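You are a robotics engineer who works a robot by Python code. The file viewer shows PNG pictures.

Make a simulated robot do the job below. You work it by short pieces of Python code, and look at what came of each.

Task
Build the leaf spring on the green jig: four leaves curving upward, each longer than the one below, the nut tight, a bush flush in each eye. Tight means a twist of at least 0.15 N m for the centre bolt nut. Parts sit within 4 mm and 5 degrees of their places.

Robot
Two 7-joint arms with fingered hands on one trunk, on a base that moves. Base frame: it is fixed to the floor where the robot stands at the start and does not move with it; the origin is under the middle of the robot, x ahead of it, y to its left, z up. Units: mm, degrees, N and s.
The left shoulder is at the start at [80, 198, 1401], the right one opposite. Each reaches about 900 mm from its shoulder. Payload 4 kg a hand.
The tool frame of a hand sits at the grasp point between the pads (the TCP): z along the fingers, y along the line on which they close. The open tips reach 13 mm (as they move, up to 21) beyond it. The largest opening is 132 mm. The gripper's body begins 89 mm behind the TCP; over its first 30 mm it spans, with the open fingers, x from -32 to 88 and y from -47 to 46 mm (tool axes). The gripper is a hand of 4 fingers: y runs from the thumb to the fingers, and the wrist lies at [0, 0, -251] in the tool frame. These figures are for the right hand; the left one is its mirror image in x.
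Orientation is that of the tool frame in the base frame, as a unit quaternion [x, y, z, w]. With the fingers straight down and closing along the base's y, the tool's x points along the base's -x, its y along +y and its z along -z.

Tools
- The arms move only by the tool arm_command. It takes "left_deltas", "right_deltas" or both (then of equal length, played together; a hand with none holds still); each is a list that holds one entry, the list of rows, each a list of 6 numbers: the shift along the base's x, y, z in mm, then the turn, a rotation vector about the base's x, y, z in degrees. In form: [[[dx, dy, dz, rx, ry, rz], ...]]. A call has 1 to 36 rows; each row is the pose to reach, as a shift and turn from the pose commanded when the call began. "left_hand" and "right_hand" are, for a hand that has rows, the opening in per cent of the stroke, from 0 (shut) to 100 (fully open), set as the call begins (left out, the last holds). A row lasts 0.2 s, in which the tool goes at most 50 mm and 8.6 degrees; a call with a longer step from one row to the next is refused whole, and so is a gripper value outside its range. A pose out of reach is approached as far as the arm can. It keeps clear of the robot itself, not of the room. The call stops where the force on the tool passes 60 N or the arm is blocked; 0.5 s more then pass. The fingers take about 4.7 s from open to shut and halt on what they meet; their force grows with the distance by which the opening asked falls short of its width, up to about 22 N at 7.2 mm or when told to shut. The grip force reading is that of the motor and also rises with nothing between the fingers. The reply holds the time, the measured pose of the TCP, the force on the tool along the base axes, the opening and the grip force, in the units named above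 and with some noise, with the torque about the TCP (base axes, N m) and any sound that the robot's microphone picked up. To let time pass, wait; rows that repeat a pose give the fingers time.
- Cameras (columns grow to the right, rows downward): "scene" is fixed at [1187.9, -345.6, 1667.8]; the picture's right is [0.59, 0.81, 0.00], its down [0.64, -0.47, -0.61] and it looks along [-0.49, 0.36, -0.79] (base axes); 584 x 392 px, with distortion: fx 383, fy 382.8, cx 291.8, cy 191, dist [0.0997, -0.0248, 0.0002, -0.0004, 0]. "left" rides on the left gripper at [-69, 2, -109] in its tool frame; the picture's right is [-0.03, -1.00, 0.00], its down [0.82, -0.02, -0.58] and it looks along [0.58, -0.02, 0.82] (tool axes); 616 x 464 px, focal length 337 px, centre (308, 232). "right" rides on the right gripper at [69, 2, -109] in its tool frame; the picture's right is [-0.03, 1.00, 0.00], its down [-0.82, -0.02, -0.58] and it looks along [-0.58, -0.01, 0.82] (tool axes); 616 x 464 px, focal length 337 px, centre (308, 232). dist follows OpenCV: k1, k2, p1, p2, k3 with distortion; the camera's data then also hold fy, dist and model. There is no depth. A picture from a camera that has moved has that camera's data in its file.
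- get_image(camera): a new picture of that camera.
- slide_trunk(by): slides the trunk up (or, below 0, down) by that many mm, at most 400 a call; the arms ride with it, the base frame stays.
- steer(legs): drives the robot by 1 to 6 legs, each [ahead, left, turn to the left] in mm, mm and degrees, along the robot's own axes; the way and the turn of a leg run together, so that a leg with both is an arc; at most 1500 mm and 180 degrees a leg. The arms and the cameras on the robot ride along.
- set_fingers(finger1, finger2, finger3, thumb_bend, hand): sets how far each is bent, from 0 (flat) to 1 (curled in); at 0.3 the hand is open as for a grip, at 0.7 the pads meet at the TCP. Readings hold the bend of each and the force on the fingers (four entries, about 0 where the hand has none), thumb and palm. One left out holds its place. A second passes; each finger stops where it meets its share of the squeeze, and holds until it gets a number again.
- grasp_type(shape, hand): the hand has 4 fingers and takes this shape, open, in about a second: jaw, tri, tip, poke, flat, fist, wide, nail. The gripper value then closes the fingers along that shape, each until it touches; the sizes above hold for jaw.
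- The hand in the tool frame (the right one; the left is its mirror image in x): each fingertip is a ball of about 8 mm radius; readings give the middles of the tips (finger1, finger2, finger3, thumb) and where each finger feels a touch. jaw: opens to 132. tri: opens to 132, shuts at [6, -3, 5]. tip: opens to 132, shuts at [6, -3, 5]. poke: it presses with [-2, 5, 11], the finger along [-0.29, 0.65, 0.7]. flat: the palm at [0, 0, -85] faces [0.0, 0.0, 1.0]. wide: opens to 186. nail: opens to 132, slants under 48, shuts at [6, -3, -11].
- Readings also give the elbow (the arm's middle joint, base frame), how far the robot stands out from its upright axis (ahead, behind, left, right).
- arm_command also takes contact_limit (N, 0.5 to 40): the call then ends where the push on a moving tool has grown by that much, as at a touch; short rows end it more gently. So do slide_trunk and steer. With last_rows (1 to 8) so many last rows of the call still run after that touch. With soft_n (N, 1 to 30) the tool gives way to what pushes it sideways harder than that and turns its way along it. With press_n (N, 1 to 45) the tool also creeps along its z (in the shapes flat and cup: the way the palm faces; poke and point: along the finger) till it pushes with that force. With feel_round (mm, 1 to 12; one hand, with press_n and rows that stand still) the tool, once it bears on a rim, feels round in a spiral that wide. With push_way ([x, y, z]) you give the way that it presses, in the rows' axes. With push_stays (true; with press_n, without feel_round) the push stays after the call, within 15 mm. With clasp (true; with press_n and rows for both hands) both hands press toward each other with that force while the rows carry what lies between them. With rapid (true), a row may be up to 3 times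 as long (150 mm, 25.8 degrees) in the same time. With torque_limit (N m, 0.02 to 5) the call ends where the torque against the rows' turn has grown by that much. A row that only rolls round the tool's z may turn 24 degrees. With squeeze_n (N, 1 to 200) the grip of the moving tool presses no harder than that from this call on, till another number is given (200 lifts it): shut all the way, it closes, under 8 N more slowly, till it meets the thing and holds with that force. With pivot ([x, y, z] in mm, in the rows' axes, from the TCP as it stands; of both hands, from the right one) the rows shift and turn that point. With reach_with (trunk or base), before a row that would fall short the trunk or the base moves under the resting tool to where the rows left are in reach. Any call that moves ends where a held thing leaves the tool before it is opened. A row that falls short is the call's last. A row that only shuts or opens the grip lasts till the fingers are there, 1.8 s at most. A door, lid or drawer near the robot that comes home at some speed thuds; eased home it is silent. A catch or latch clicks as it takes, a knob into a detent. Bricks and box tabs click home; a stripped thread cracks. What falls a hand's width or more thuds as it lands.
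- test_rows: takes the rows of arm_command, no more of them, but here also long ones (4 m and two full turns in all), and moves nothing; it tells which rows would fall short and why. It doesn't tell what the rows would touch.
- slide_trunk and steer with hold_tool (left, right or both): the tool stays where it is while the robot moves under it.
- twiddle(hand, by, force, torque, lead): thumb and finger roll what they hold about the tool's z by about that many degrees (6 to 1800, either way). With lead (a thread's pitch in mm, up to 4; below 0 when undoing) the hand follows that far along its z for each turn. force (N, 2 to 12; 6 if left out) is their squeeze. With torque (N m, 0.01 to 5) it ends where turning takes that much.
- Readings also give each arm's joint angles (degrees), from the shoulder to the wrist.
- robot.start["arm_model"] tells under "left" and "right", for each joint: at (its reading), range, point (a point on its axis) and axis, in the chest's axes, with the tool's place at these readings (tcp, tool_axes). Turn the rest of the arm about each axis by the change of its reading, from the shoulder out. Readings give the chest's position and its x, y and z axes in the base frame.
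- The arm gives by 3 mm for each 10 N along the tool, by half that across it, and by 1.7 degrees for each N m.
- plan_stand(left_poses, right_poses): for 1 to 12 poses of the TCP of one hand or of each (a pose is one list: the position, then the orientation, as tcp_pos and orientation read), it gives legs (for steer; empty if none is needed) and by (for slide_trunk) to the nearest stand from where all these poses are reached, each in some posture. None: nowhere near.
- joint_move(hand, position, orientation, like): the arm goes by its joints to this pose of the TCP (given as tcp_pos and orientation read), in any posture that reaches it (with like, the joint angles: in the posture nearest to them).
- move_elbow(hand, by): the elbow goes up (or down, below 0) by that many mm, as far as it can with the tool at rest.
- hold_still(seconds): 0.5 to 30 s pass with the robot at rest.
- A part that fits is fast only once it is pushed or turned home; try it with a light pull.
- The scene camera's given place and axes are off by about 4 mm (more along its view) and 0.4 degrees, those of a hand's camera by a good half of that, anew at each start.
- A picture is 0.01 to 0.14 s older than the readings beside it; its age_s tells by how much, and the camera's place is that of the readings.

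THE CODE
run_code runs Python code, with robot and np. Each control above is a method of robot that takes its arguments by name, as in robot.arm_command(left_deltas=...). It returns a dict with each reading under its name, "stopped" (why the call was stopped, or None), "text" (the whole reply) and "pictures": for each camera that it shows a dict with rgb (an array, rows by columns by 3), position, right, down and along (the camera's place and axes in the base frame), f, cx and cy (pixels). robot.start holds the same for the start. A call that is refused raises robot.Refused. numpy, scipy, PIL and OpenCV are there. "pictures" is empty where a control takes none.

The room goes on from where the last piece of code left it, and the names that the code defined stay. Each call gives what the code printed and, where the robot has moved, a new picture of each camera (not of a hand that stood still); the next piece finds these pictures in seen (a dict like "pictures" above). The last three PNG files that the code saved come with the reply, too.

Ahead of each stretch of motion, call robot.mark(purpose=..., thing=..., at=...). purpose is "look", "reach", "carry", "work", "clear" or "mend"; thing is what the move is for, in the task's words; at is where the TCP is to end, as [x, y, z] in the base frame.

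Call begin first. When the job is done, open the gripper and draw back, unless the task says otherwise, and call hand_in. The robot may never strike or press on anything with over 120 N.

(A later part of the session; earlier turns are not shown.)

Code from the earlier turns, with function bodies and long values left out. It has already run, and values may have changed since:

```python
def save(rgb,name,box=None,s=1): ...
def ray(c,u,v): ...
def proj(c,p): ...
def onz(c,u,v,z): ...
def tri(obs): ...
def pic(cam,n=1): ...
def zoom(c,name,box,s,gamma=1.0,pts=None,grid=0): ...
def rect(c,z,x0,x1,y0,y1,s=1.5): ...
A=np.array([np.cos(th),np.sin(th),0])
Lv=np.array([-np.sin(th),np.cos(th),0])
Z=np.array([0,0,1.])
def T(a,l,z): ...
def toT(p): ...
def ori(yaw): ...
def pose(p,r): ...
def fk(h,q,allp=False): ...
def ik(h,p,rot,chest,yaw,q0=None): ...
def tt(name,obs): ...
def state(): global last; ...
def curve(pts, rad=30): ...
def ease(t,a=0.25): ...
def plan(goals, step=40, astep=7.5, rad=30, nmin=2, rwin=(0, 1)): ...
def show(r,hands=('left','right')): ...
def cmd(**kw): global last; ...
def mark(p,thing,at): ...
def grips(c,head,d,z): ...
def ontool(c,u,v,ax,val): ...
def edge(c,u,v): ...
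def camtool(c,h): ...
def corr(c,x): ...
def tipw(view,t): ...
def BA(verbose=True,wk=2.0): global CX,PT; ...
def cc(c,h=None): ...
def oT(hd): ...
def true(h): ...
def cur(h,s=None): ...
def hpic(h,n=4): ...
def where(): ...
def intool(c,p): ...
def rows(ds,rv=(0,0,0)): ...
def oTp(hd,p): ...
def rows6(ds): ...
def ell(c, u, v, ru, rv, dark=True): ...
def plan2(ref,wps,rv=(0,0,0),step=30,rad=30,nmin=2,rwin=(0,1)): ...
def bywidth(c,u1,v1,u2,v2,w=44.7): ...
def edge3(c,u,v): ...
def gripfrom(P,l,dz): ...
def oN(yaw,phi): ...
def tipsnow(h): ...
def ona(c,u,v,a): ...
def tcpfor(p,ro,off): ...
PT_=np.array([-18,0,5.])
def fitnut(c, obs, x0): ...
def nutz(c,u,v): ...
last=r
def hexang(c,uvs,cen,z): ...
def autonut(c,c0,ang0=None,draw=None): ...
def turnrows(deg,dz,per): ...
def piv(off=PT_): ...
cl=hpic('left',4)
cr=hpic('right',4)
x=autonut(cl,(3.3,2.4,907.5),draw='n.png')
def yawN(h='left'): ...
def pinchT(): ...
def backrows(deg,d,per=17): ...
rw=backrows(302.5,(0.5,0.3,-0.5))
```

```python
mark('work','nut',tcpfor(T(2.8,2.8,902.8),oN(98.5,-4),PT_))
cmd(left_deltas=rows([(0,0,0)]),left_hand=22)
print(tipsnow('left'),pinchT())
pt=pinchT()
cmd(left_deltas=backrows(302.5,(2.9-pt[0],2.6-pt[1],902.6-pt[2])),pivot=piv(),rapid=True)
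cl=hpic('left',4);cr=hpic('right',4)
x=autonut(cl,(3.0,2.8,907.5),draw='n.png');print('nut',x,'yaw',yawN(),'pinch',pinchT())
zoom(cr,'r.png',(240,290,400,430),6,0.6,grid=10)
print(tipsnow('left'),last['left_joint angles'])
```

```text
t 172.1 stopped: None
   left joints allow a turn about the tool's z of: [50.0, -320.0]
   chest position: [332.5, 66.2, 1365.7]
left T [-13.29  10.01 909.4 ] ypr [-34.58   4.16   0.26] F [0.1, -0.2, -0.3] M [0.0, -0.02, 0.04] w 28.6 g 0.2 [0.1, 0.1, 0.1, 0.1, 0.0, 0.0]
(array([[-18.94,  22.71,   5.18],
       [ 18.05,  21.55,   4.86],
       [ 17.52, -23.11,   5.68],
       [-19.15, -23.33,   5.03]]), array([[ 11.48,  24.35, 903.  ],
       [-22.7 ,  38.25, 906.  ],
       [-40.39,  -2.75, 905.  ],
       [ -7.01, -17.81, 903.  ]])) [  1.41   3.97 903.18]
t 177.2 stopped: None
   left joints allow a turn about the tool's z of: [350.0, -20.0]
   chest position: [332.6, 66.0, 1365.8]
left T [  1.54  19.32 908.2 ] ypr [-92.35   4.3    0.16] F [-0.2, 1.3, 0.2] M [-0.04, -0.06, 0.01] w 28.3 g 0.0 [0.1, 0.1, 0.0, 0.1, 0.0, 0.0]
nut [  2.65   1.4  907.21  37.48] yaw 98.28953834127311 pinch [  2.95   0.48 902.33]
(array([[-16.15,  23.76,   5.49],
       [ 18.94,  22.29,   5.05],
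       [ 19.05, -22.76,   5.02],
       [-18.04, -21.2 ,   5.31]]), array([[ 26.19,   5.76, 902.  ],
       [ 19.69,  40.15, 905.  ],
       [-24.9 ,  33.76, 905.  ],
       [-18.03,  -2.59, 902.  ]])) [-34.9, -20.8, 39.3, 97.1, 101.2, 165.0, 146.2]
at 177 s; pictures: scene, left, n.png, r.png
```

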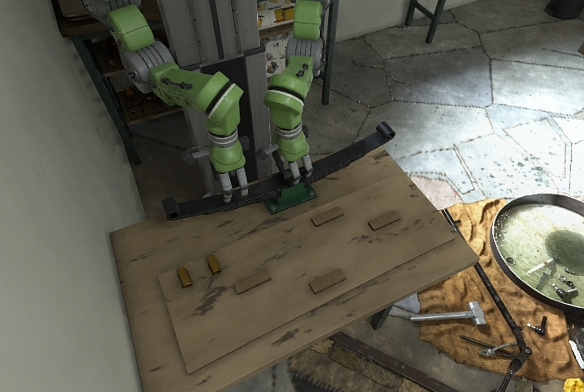

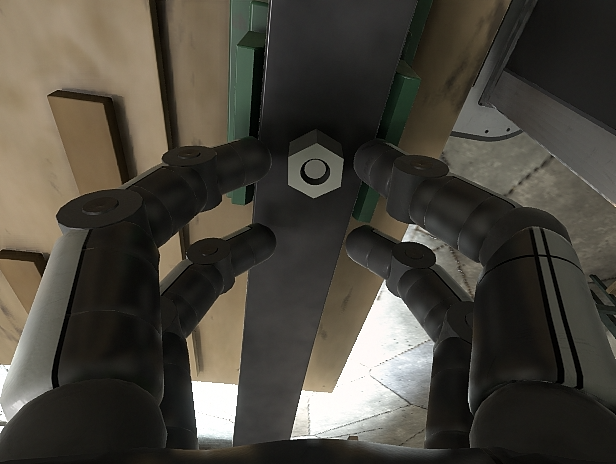

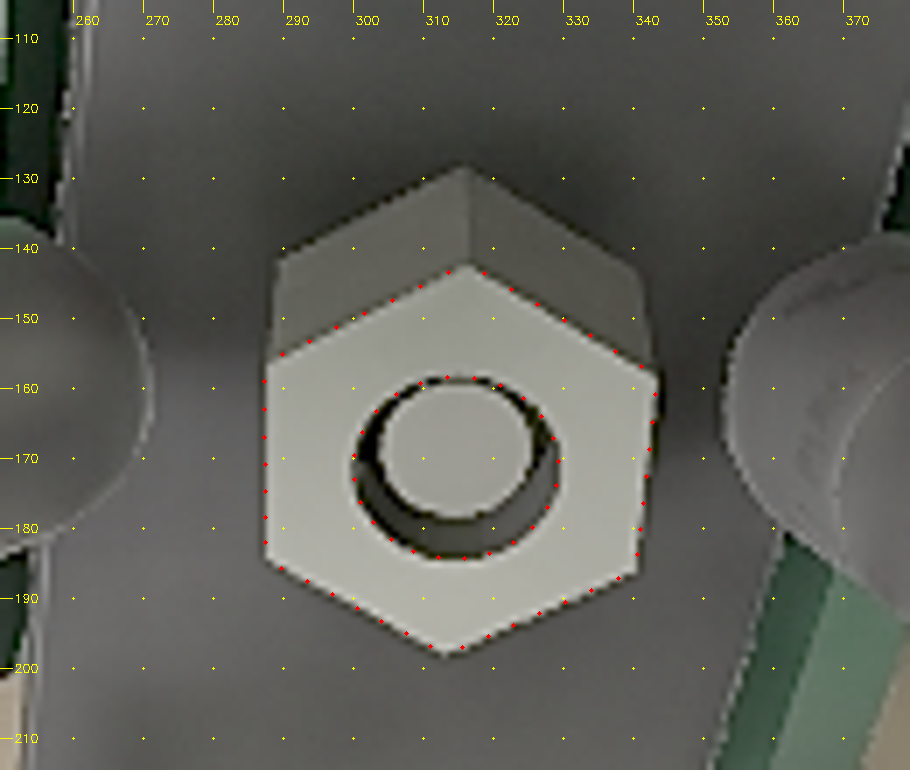

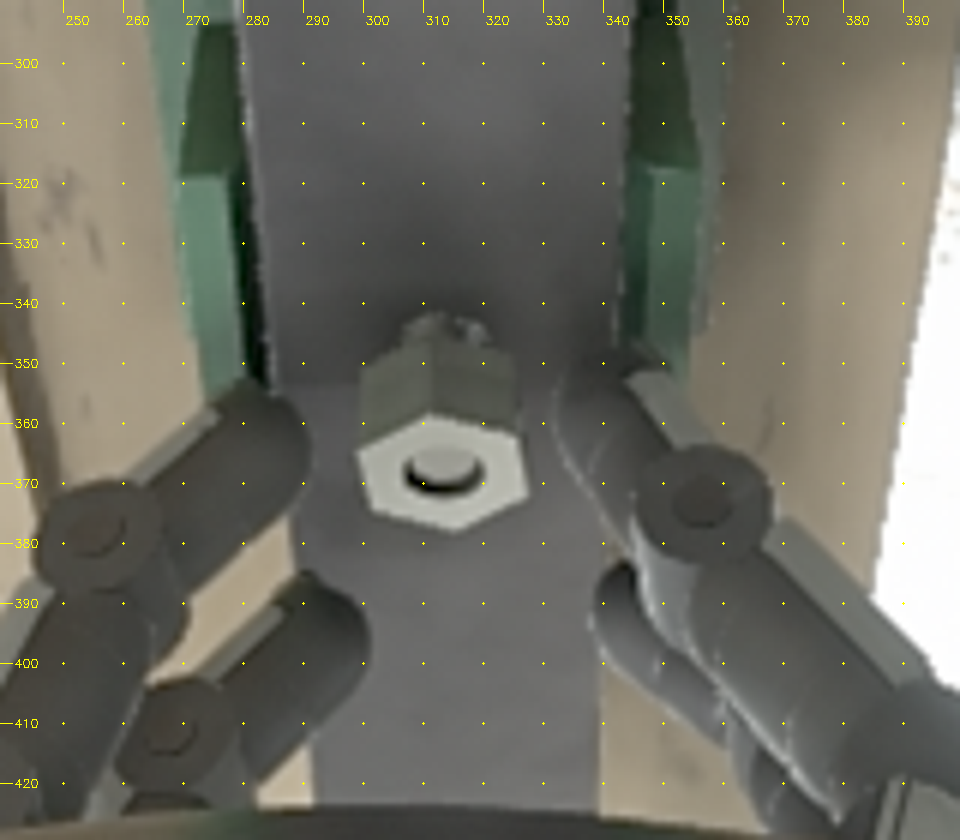

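```python
def gripnut(x,dz=0,sq=10):
    pt=pinchT();d=(x[0]-pt[0],x[1]-pt[1],dz)
    r=robot.arm_command(left_deltas=rows([d,d,d,d]),left_hand=0,squeeze_n=sq)
    show(r,['left']);return r
def look(z,draw=True):
    global cl,cr
    cl=hpic('left',4);cr=hpic('right',3);pt=pinchT()
    x=autonut(cl,(pt[0],pt[1],z),draw='n.png' if draw else None);print('nut',x,'yaw',round(yawN(),1),'pinch',pt)
    if draw: zoom(cr,'r.png',(240,290,400,430),6,0.6,grid=10)
    return x
r=gripnut(x)
print(r['left_finger forces'])
if min(r['left_finger forces'][0],r['left_finger forces'][4])>4:
    mark('work','nut',tcpfor(T(2.8,2.5,901.2),oN(-201.5,-4),PT_))
    cmd(left_deltas=turnrows(300,-1.25,13),pivot=piv(),torque_limit=0.15,rapid=True)
    x=look(906)
    print(last['left_joint angles'])
```

```text
t 178.5 stopped: None
   left joints allow a turn about the tool's z of: [350.0, -20.0]
   chest position: [332.5, 66.1, 1365.8]
left T [  0.25  19.69 908.4 ] ypr [-92.35   4.3   -0.01] F [-0.2, 0.3, 0.4] M [0.01, 0.02, -0.01] w 9.1 g 5.7 [0.5, 0.1, 0.0, 0.1, 0.8, 0.1]
[0.5, 0.1, 0.0, 0.1, 0.8, 0.1]
at 178 s; pictures: scene, left
```

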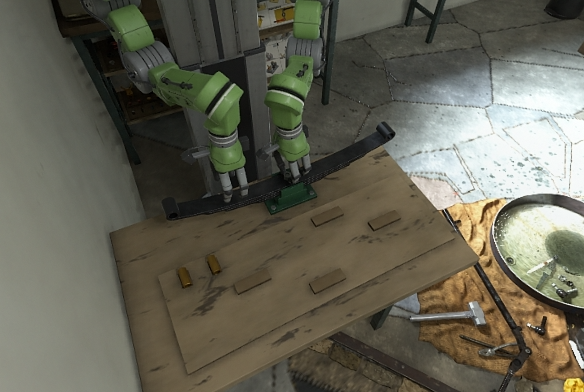

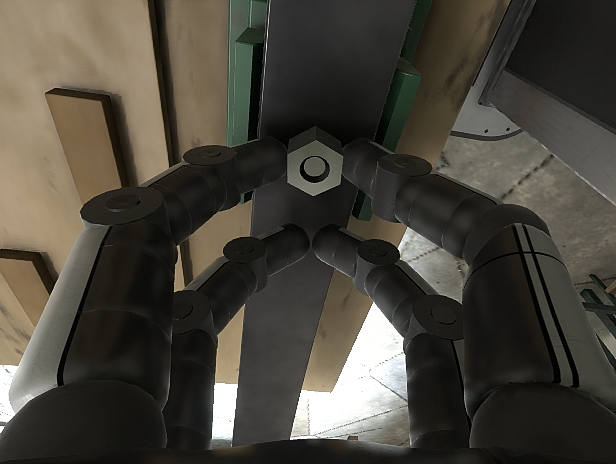

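```python
print(tipsnow('left'))
mark('work','nut',tcpfor(T(2.8,2.5,901.2),oN(-201.5,-4),PT_))
cmd(left_deltas=turnrows(300,-1.25,13),pivot=piv(),torque_limit=0.15,rapid=True)
x=look(906)
print(last['left_joint angles'])
```

```text
(array([[-17.86,  15.39,   7.15],
       [ 17.94,   6.92,   6.7 ],
       [ 18.36,  -7.11,   6.74],
       [-19.22, -17.58,   7.06]]), array([[ 18.14,   5.26, 901.  ],
       [  4.58,  39.33, 904.  ],
       [ -9.37,  37.72, 904.  ],
       [-14.29,  -0.87, 901.  ]]))
t 184.4 stopped: None
   left joints allow a turn about the tool's z of: [50.0, -320.0]
   chest position: [332.9, 66.4, 1365.8]
left T [-13.36   8.77 907.3 ] ypr [-31.94   4.31   0.08] F [0.7, 0.6, -0.1] M [0.03, 0.02, 0.05] w 9.9 g 10.0 [10.1, 0.0, 0.0, 0.0, 9.1, 0.1]
nut [  3.03   5.16 906.22  40.91] yaw 158.6 pinch [  2.53   4.61 901.05]
[-34.9, -44.9, 82.2, 63.8, 131.5, 133.3, -125.7]
at 184 s; pictures: scene, left, n.png, r.png
```

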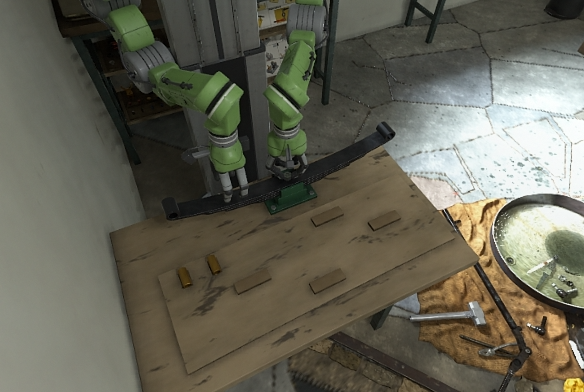

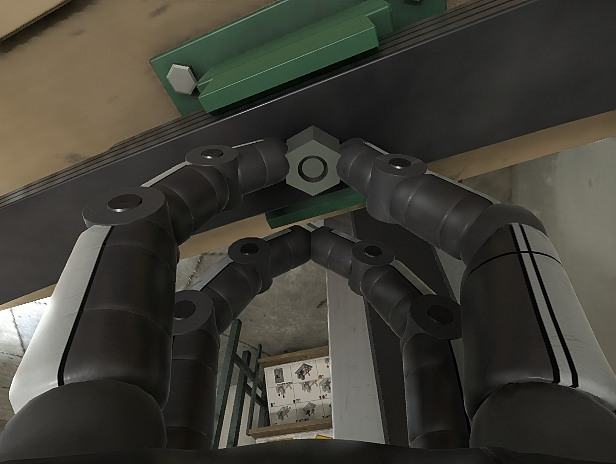

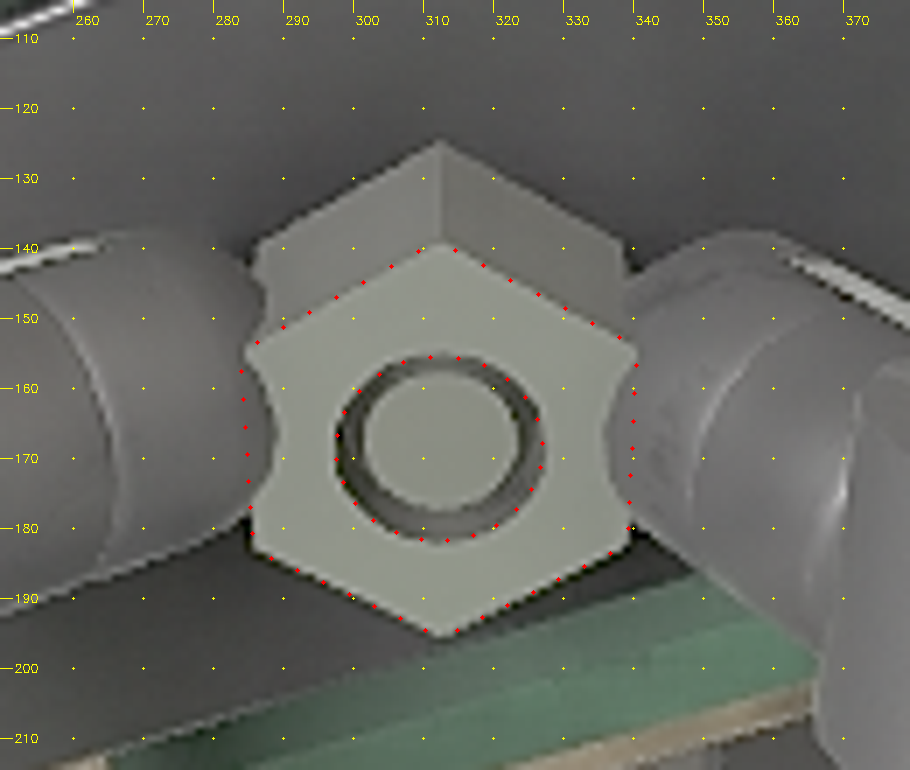

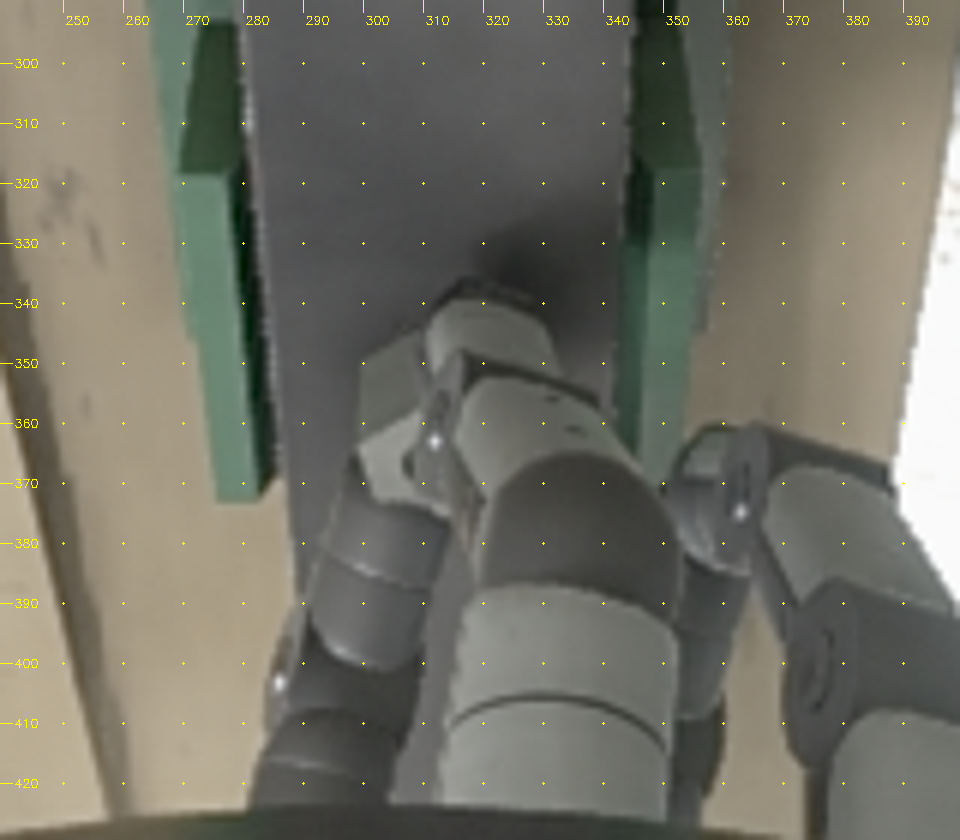

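```python
def stroke(x,zp,dz=-1.25,per=13,sq=10,deg=300,tl=0.15,draw=False):
    # x: last nut estimate; zp: pinch height wanted at the start of the stroke
    pt=pinchT();y=yawN();off=(x[3]-1.0-y+30)%60-30
    mark('work','nut',tcpfor(T(2.8,3,zp+dz),oN(y+off+300-deg,-4),PT_))
    robot.arm_command(left_deltas=rows([(0,0,0)]),left_hand=22)
    cmd(left_deltas=backrows(300+off,(0.5*(x[0]-pt[0]),0.5*(x[1]-pt[1]),zp-pt[2])),pivot=piv(),rapid=True)
    x=look(x[2],draw)
    r=gripnut(x,sq=sq)
    r=cmd(left_deltas=turnrows(deg,dz,per),pivot=piv(),torque_limit=tl,rapid=per>8.5)
    cl=hpic('left',4);pt=pinchT();x=autonut(cl,(pt[0],pt[1],x[2]+dz));print('after: nut',x,'yaw',round(yawN(),1),'pinch',pt)
    return x,r
x,r=stroke(x,pinchT()[2])
if r['stopped'] is None and abs(r['left_ft_force'][2])<6:
    x,r=stroke(x,pinchT()[2],draw=True)
```

```text
t 190.7 stopped: None
   left joints allow a turn about the tool's z of: [350.0, -20.0]
   chest position: [332.7, 66.0, 1365.8]
left T [  0.64  19.76 907.2 ] ypr [-90.97   3.97   0.05] F [0.0, 0.5, -0.3] M [-0.02, -0.01, 0.01] w 29.0 g 0.1 [0.0, 0.1, 0.1, 0.1, 0.0, 0.1]
nut [  3.11   2.93 906.69  39.39] yaw 99.8 pinch [  3.34   2.77 901.65]
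t 192.8 stopped: None
   left joints allow a turn about the tool's z of: [350.0, -20.0]
   chest position: [332.9, 66.0, 1365.8]
left T [  0.6   19.96 906.8 ] ypr [-90.97   3.97   0.05] F [1.4, 0.4, 0.5] M [-0.04, -0.03, 0.05] w 10.0 g 10.0 [9.7, 0.0, 0.1, 0.0, 9.1, 0.0]
t 198.6 stopped: None
   left joints allow a turn about the tool's z of: [50.0, -320.0]
   chest position: [332.6, 66.6, 1365.8]
left T [-12.     9.13 906.8 ] ypr [-30.89   4.14  -0.07] F [0.5, 0.1, -0.5] M [0.04, 0.04, 0.02] w 10.1 g 10.3 [9.5, 0.1, 0.0, 0.1, 9.5, 0.1]
after: nut [  3.66   4.2  904.76  40.71] yaw 159.8 pinch [  3.06   4.03 899.38]
t 204.6 stopped: None
   left joints allow a turn about the tool's z of: [350.0, -20.0]
   chest position: [332.0, 67.1, 1366.2]
left T [ -0.56  20.76 906.8 ] ypr [-90.81   4.13   0.05] F [0.1, -0.1, -0.5] M [-0.01, 0.01, 0.0] w 28.9 g 0.0 [0.0, 0.0, 0.0, 0.0, 0.1, 0.1]
nut [  3.48   2.69 905.52  42.2 ] yaw 100.0 pinch [  3.13   3.58 900.82]
t 206.8 stopped: None
   left joints allow a turn about the tool's z of: [350.0, -20.0]
   chest position: [332.1, 67.1, 1366.2]
left T [  0.92  19.92 905.8 ] ypr [-90.89   4.05   0.13] F [0.6, 0.0, -0.1] M [-0.01, 0.01, 0.01] w 10.2 g 10.0 [8.8, 0.1, 0.0, 0.1, 8.8, 0.0]
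t 212.7 stopped: None
   left joints allow a turn about the tool's z of: [50.0, -320.0]
   chest position: [331.7, 67.5, 1366.2]
left T [-13.64  10.25 905.6 ] ypr [-30.99   4.2    0.14] F [-1.4, 2.0, 0.1] M [0.01, 0.01, 0.04] w 9.5 g 10.0 [10.1, 0.1, 0.0, 0.1, 8.9, 0.0]
after: nut [  3.83   2.5  903.42  43.31] yaw 159.7 pinch [  3.48   2.42 898.43]
at 213 s; pictures: scene, n.png, r.png
```

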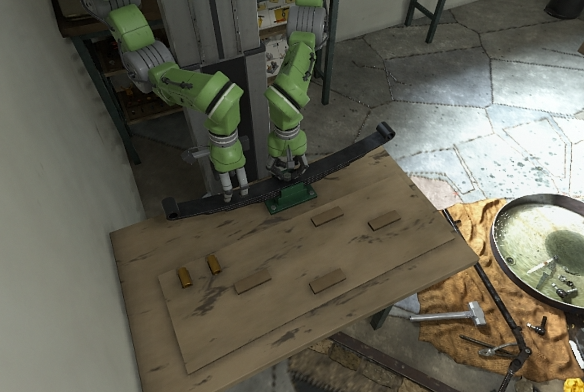

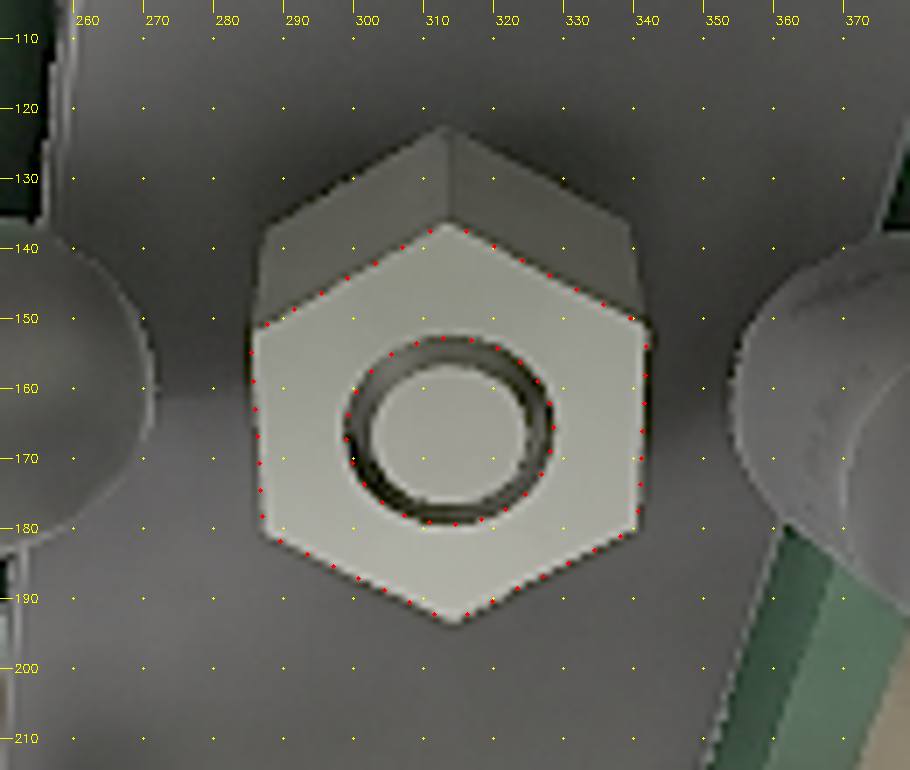

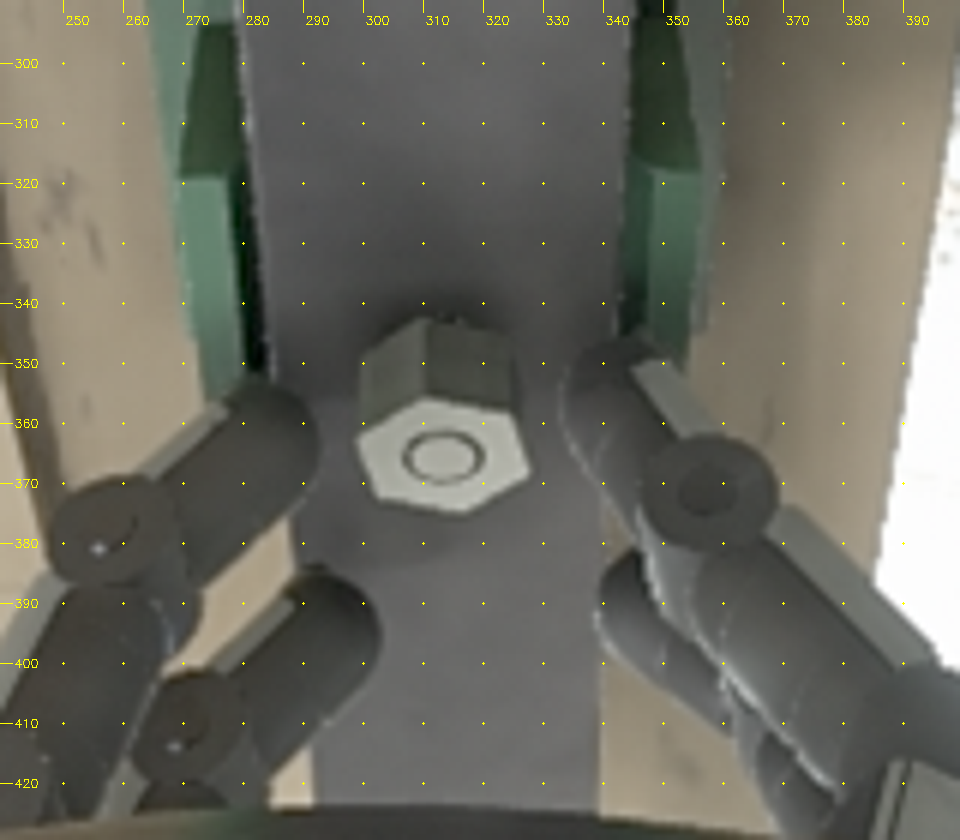

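```python
x,r=stroke(x,pinchT()[2]+0.3,draw=True)
print(r['left_fingertips'],r['left_touch'])
cl=hpic('left',4);zoom(cl,'l.png',(250,105,380,215),7,0.5,grid=10)
```

```text
t 219.1 stopped: None
   left joints allow a turn about the tool's z of: [350.0, -20.0]
   chest position: [332.0, 67.0, 1366.2]
left T [  0.35  20.22 905.6 ] ypr [-88.13   4.05   0.07] F [-0.3, -0.1, 0.5] M [-0.05, 0.03, 0.01] w 28.4 g 0.2 [0.0, 0.1, 0.0, 0.0, 0.0, 0.0]
nut [  4.76   3.66 902.97  42.89] yaw 102.6 pinch [  4.97   3.42 898.28]
t 221.2 stopped: None
   left joints allow a turn about the tool's z of: [350.0, -20.0]
   chest position: [332.0, 67.0, 1366.2]
left T [  0.24  20.3  905.2 ] ypr [-88.13   4.13   0.15] F [-0.6, 0.2, 0.3] M [0.04, 0.04, 0.0] w 10.4 g 10.4 [8.7, 0.1, 0.0, 0.0, 9.1, 0.0]
t 227.2 stopped: None
   left joints allow a turn about the tool's z of: [50.0, -310.0]
   chest position: [331.9, 67.3, 1366.3]
left T [-14.4    7.25 904.7 ] ypr [-28.49   4.03   0.04] F [1.8, 1.1, 0.1] M [-0.02, 0.0, 0.03] w 8.0 g 9.4 [10.4, 0.1, 0.0, 0.0, 9.1, 0.0]
after: nut [  2.86   4.39 901.69  43.02] yaw 162.1 pinch [  3.41   3.94 898.08]
[[-18.1, 15.3, 4.3], [17.8, 4.7, 3.8], [18.3, -6.3, 3.3], [-19.4, -14.8, 5.7]] [[-19.9, 9.8, 5.5], None, None, [-18.9, -9.9, 6.0]]
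at 227 s; pictures: scene, n.png, r.png, l.png
```

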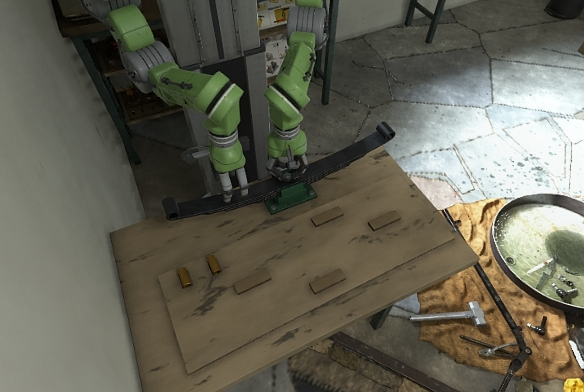

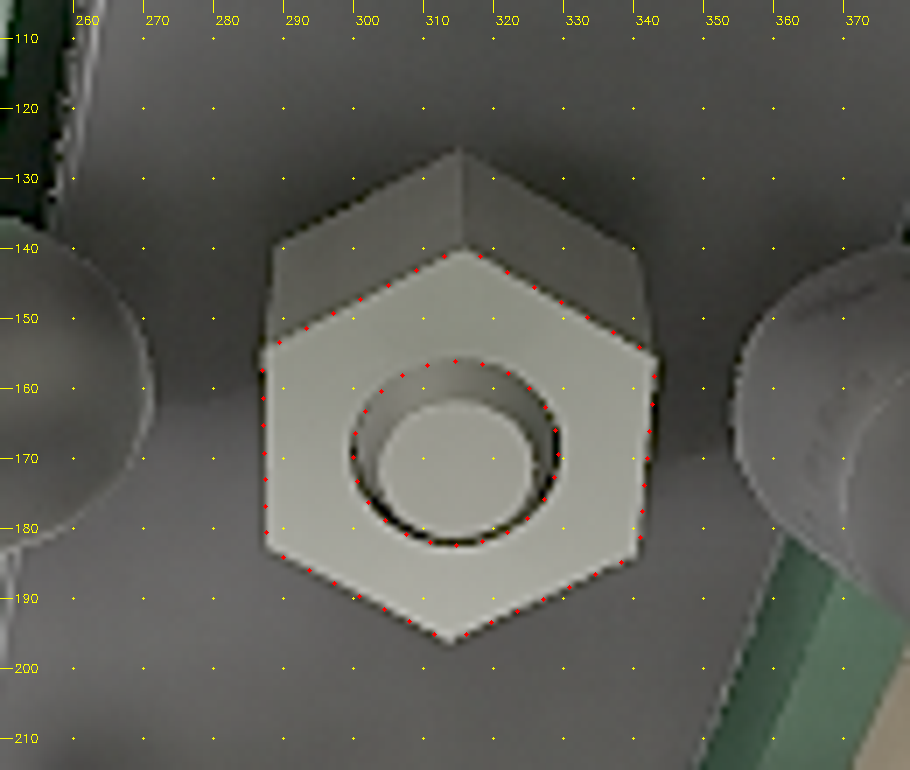

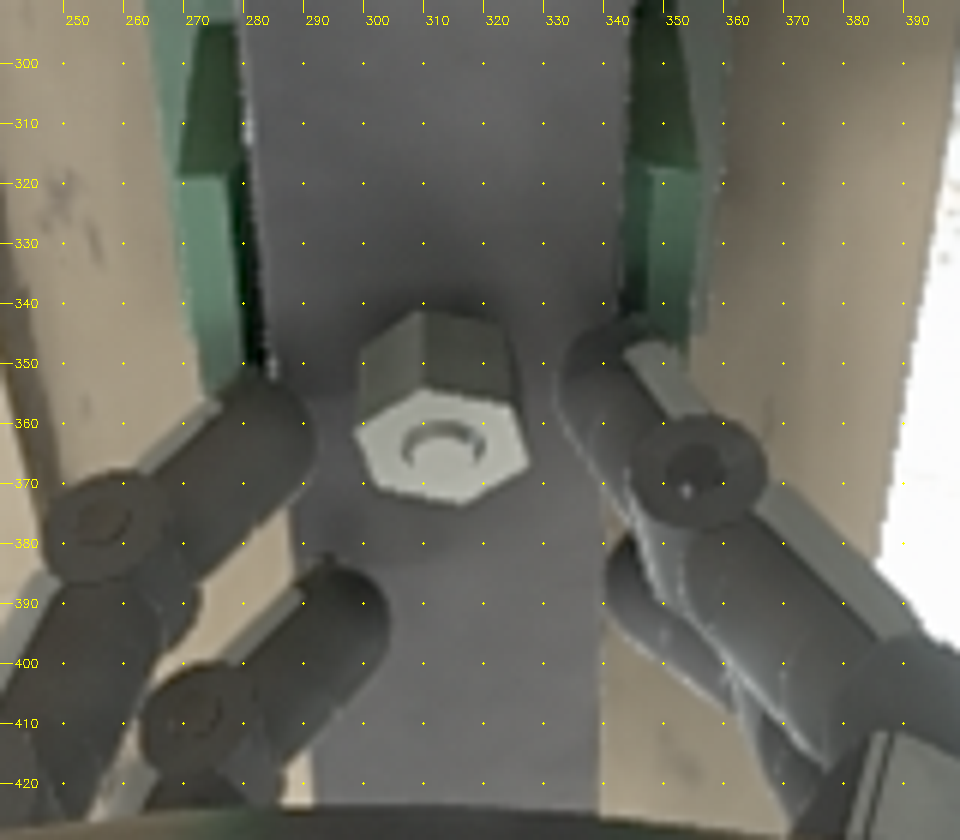

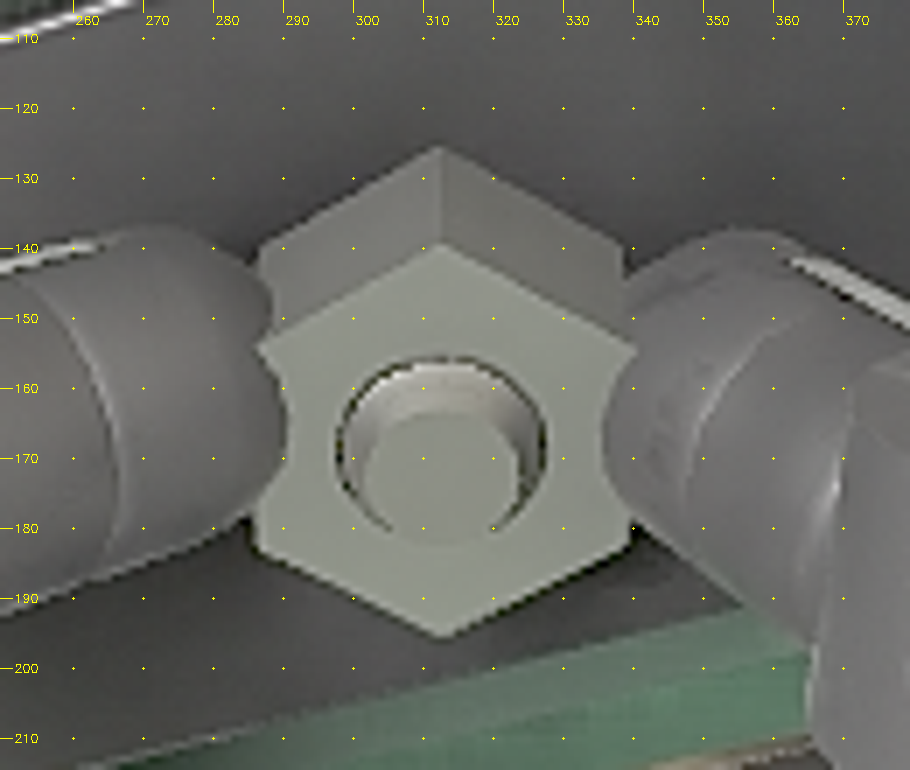

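```python
x,r=stroke(x,pinchT()[2]+0.8,sq=16,draw=True)
print(r['left_fingertips'],r['left_touch'])
cl=hpic('left',4);zoom(cl,'l.png',(250,105,380,215),7,0.5,grid=10)
```

```text
t 233.8 stopped: None
   left joints allow a turn about the tool's z of: [350.0, -20.0]
   chest position: [331.9, 67.1, 1366.5]
left T [  0.93  19.31 905.5 ] ypr [-88.45   4.13   0.14] F [0.2, 0.7, -0.3] M [-0.01, 0.03, 0.0] w 30.0 g 0.0 [0.0, 0.1, 0.0, 0.0, 0.1, 0.0]
nut [  3.68   3.11 901.81  44.58] yaw 102.2 pinch [  3.74   3.25 897.91]
t 236.5 stopped: None
   left joints allow a turn about the tool's z of: [350.0, -20.0]
   chest position: [332.0, 67.1, 1366.5]
left T [  0.99  19.52 905.  ] ypr [-88.46   4.3   -0.02] F [-0.6, 0.2, 0.6] M [0.01, 0.01, -0.03] w 9.7 g 15.9 [13.3, 0.0, 0.1, 0.0, 13.6, 0.1]
t 242.4 stopped: None
   left joints allow a turn about the tool's z of: [50.0, -320.0]
   chest position: [332.3, 67.4, 1366.5]
left T [-12.74   8.18 903.6 ] ypr [-28.16   4.23  -0.11] F [0.9, 0.5, 0.2] M [0.02, 0.03, 0.04] w 9.4 g 16.0 [14.9, 0.0, 0.1, 0.1, 13.7, 0.0]
after: nut [  3.77   4.03 899.97  45.87] yaw 162.5 pinch [  3.66   3.79 896.85]
[[-18.1, 13.5, 4.8], [17.8, 5.9, 4.3], [17.9, -4.4, 4.9], [-17.9, -15.3, 3.3]] [[-19.1, 9.7, 4.3], None, None, [-17.5, -9.9, 4.4]]
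at 242 s; pictures: scene, n.png, r.png, l.png
```

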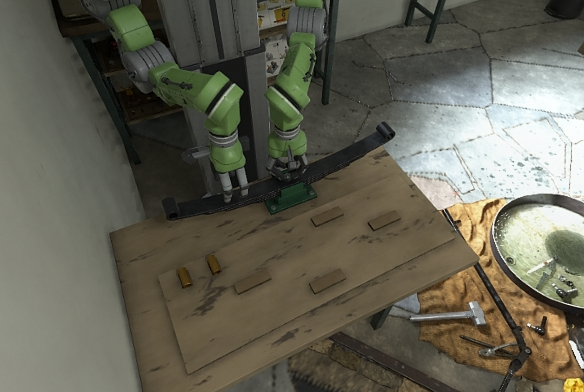

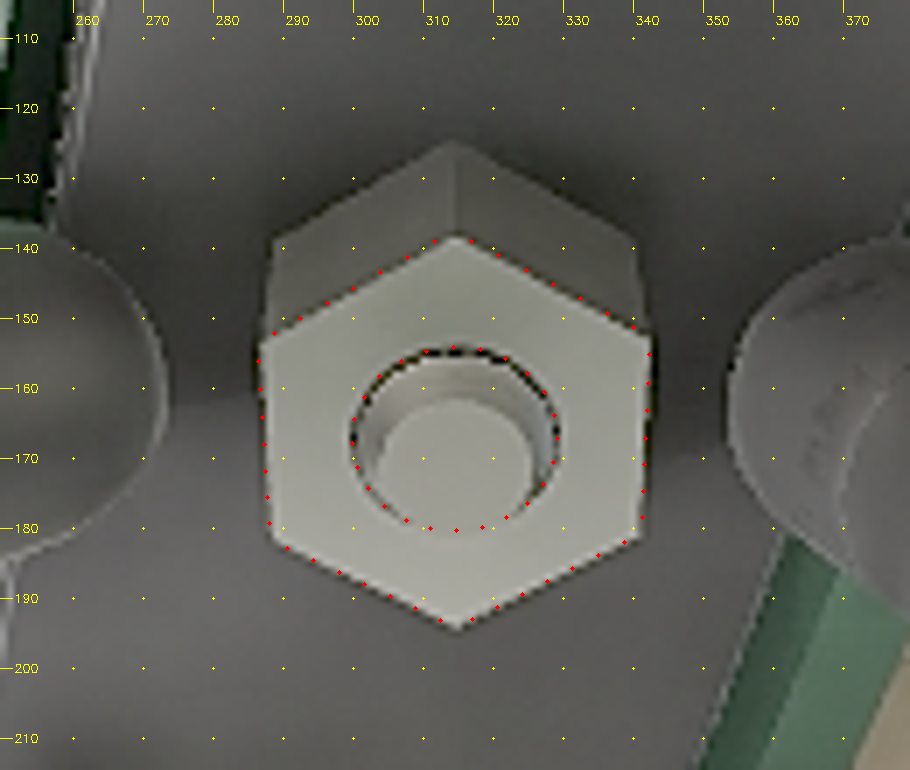

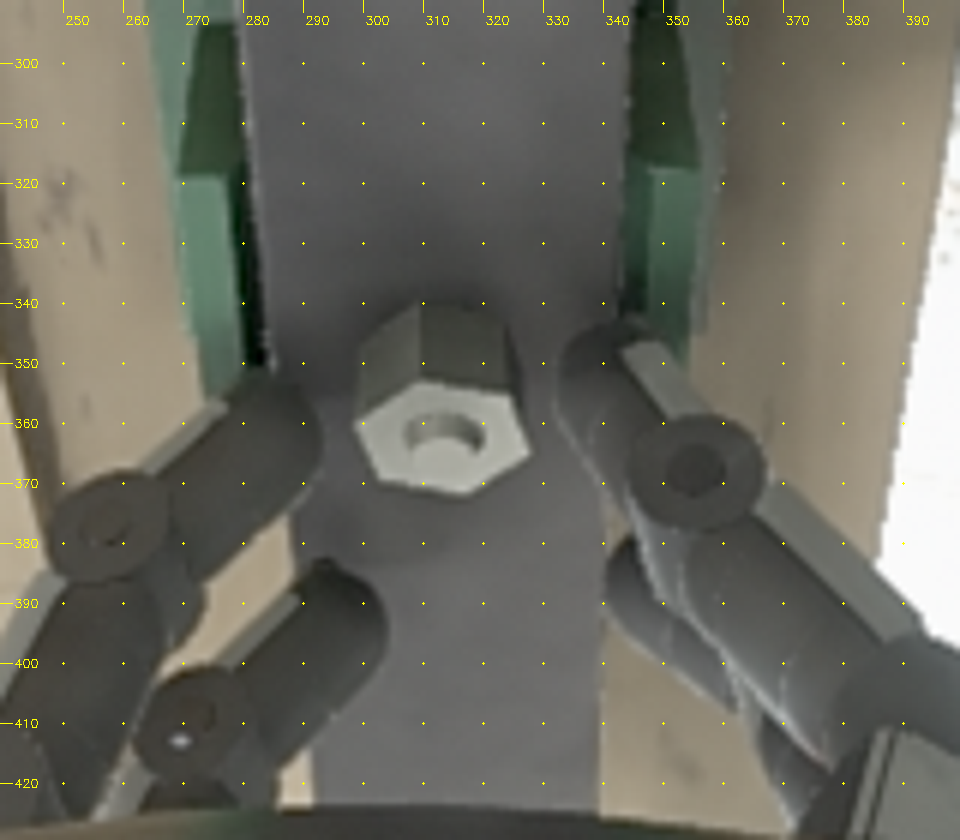

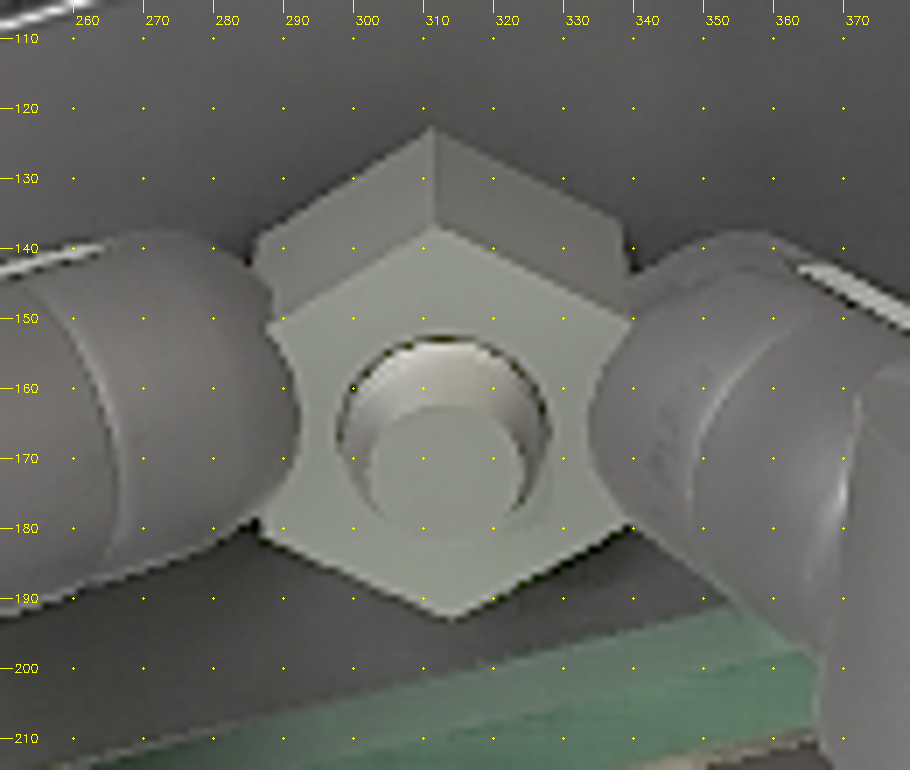

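```python
x,r=stroke(x,pinchT()[2]+0.4,sq=200,per=9.6,tl=0.2,draw=True)
print(r['left_fingertips'],r['left_touch'])
cl=hpic('left',4);zoom(cl,'l.png',(250,105,380,215),7,0.5,grid=10)
```

```text
t 248.8 stopped: None
   left joints allow a turn about the tool's z of: [360.0, -10.0]
   chest position: [331.9, 67.1, 1366.5]
left T [ -1.88  20.71 904.8 ] ypr [-86.1    3.97   0.05] F [0.0, -0.7, -0.3] M [0.02, 0.04, 0.04] w 30.4 g 0.1 [0.0, 0.0, 0.0, 0.0, 0.0, 0.1]
nut [  3.9    3.98 900.09  44.93] yaw 104.6 pinch [  3.83   3.95 898.08]
t 250.9 stopped: None
   left joints allow a turn about the tool's z of: [360.0, -10.0]
   chest position: [332.0, 67.1, 1366.5]
left T [ -2.65  20.46 903.8 ] ypr [-86.1    3.97   0.05] F [-0.5, 0.1, 0.5] M [0.04, 0.0, 0.01] w 11.6 g 21.5 [18.5, 0.0, 0.0, 0.0, 19.2, 0.0]
t 253.2 stopped: stopped in row 9 (left hand): the torque grew by the amount asked; the commanded pose is now the measured one
   left joints allow a turn about the tool's z of: [310.0, -70.0]
   chest position: [331.7, 67.1, 1366.5]
   stopped in row 9 (left hand): the torque grew by the amount asked; the commanded pose is now the measured one
left T [ 14.98  16.57 903.6 ] ypr [-137.66    3.79   -0.25] F [-1.0, -0.3, 0.1] M [-0.01, 0.0, 0.21] w 11.3 g 21.4 [22.0, 0.0, 0.0, 0.0, 23.2, 0.0]
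after: nut [  2.15   2.81 901.75  11.25] yaw 53.0 pinch [  2.64   3.37 897.95]
[[-18.3, 14.1, 4.3], [17.6, 4.1, 4.6], [18.5, -6.4, 4.3], [-19.4, -14.9, 4.3]] [[-19.1, 9.4, 3.5], None, None, [-18.5, -10.3, 3.7]]
at 253 s; pictures: scene, left, n.png, r.png, l.png
```

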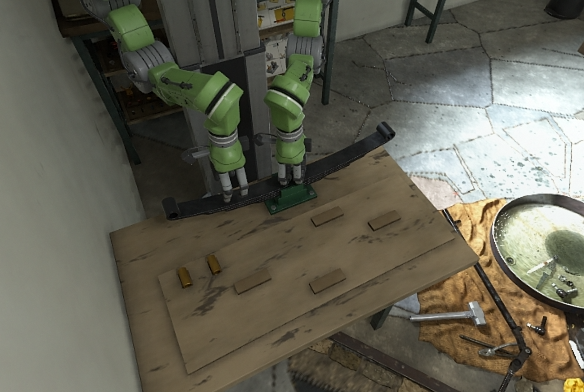

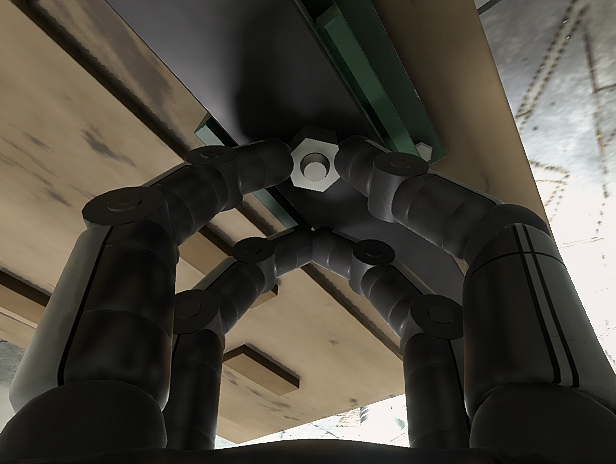

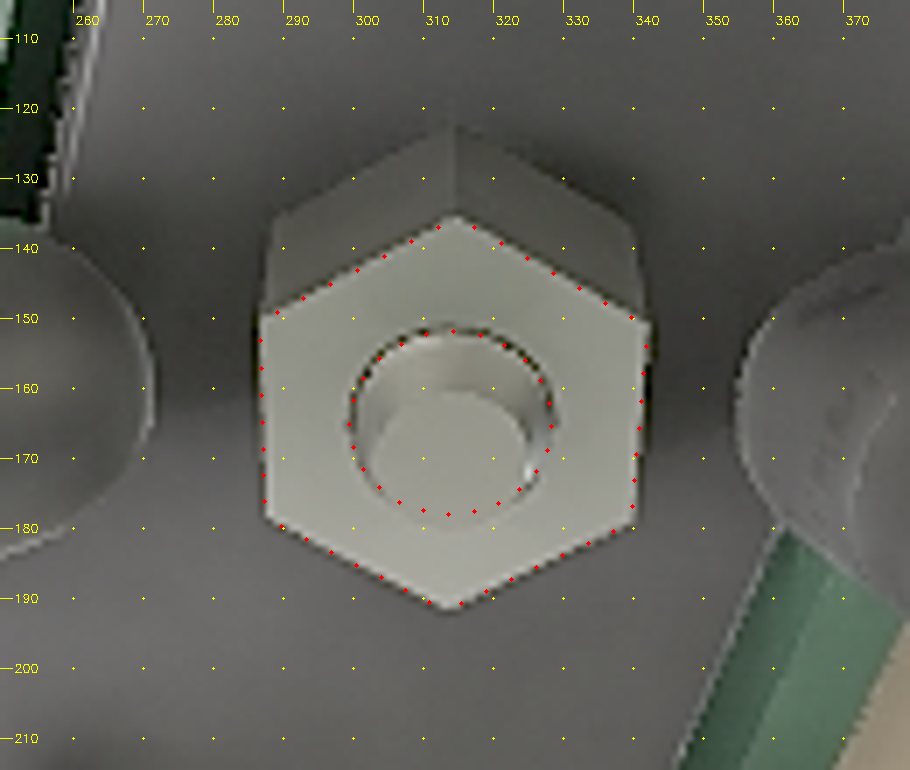

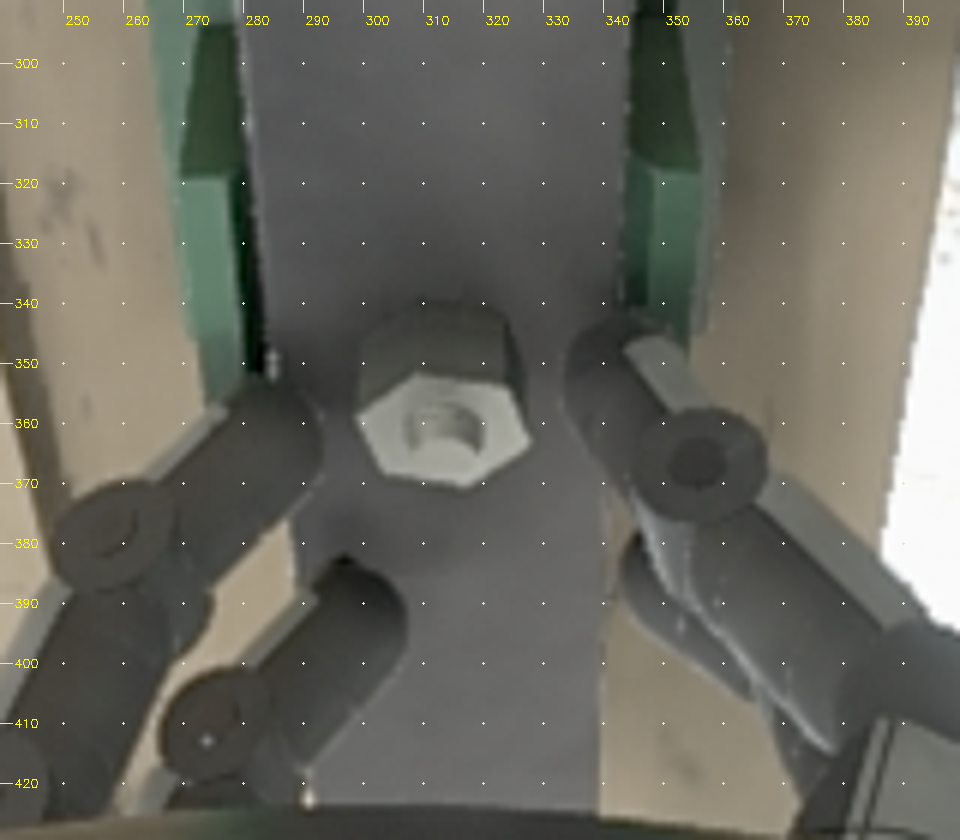

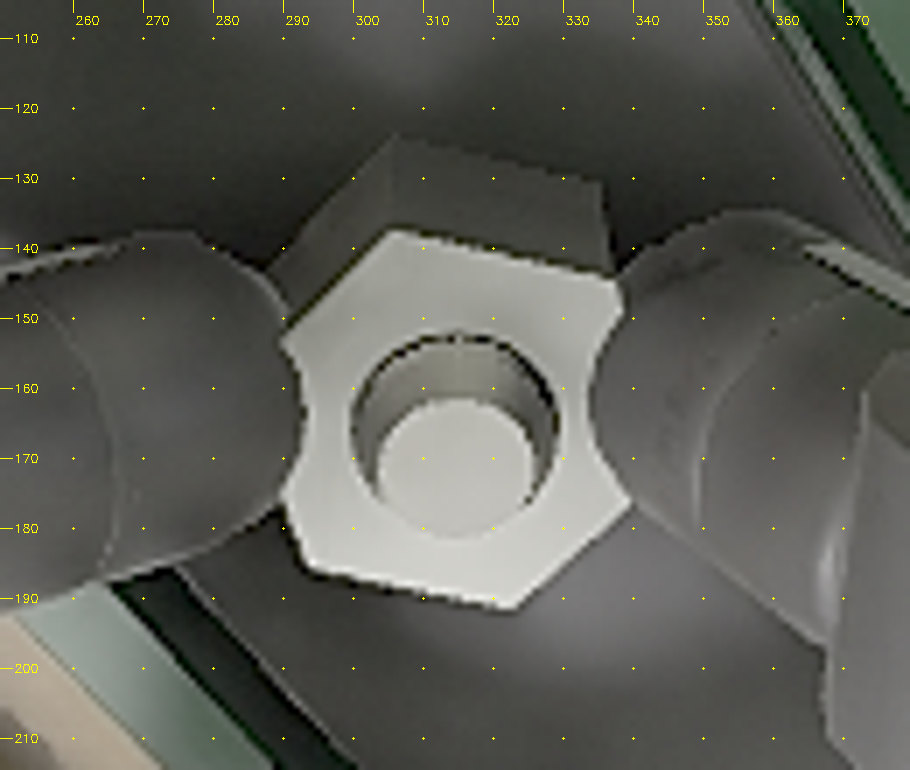

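```python
r=robot.get_image(camera='right');print([k for k in r.keys()])
r=robot.hold_still(seconds=0.5);show(r,['left'])
p,ro=true('left');rr=ro.apply(PT_)/1000
print('about nut',np.array(r['left_wrist_torque'])-np.cross(rr,r['left_ft_force']))
cr2=hpic('right',6)
zoom(cr2,'r.png',(0,0,616,464),2,0.6)
from PIL import Image
d=np.abs(cr2['rgb']-cr['rgb']).mean(2);Image.fromarray(np.clip(d*8,0,255).astype(np.uint8)).resize((1232,928)).save('d.png')
cs=cc(pic('scene',8),'scene');zoom(cs,'s.png',(140,100,420,300),5,0.6,grid=20)
```

```text
['stopped', 'text', 'taken', 'pictures']
t 253.7 stopped: None
   chest position: [331.6, 67.0, 1366.5]
left T [ 14.9   16.45 903.6 ] ypr [-137.66    3.79   -0.25] F [-0.4, -0.5, 1.0] M [-0.02, 0.01, 0.2] w 11.2 g 21.8 [22.2, 0.0, 0.1, 0.1, 23.1, 0.0]
about nut [-0.01 -0.01  0.2 ]
at 254 s; pictures: scene, r.png, d.png, s.png
```

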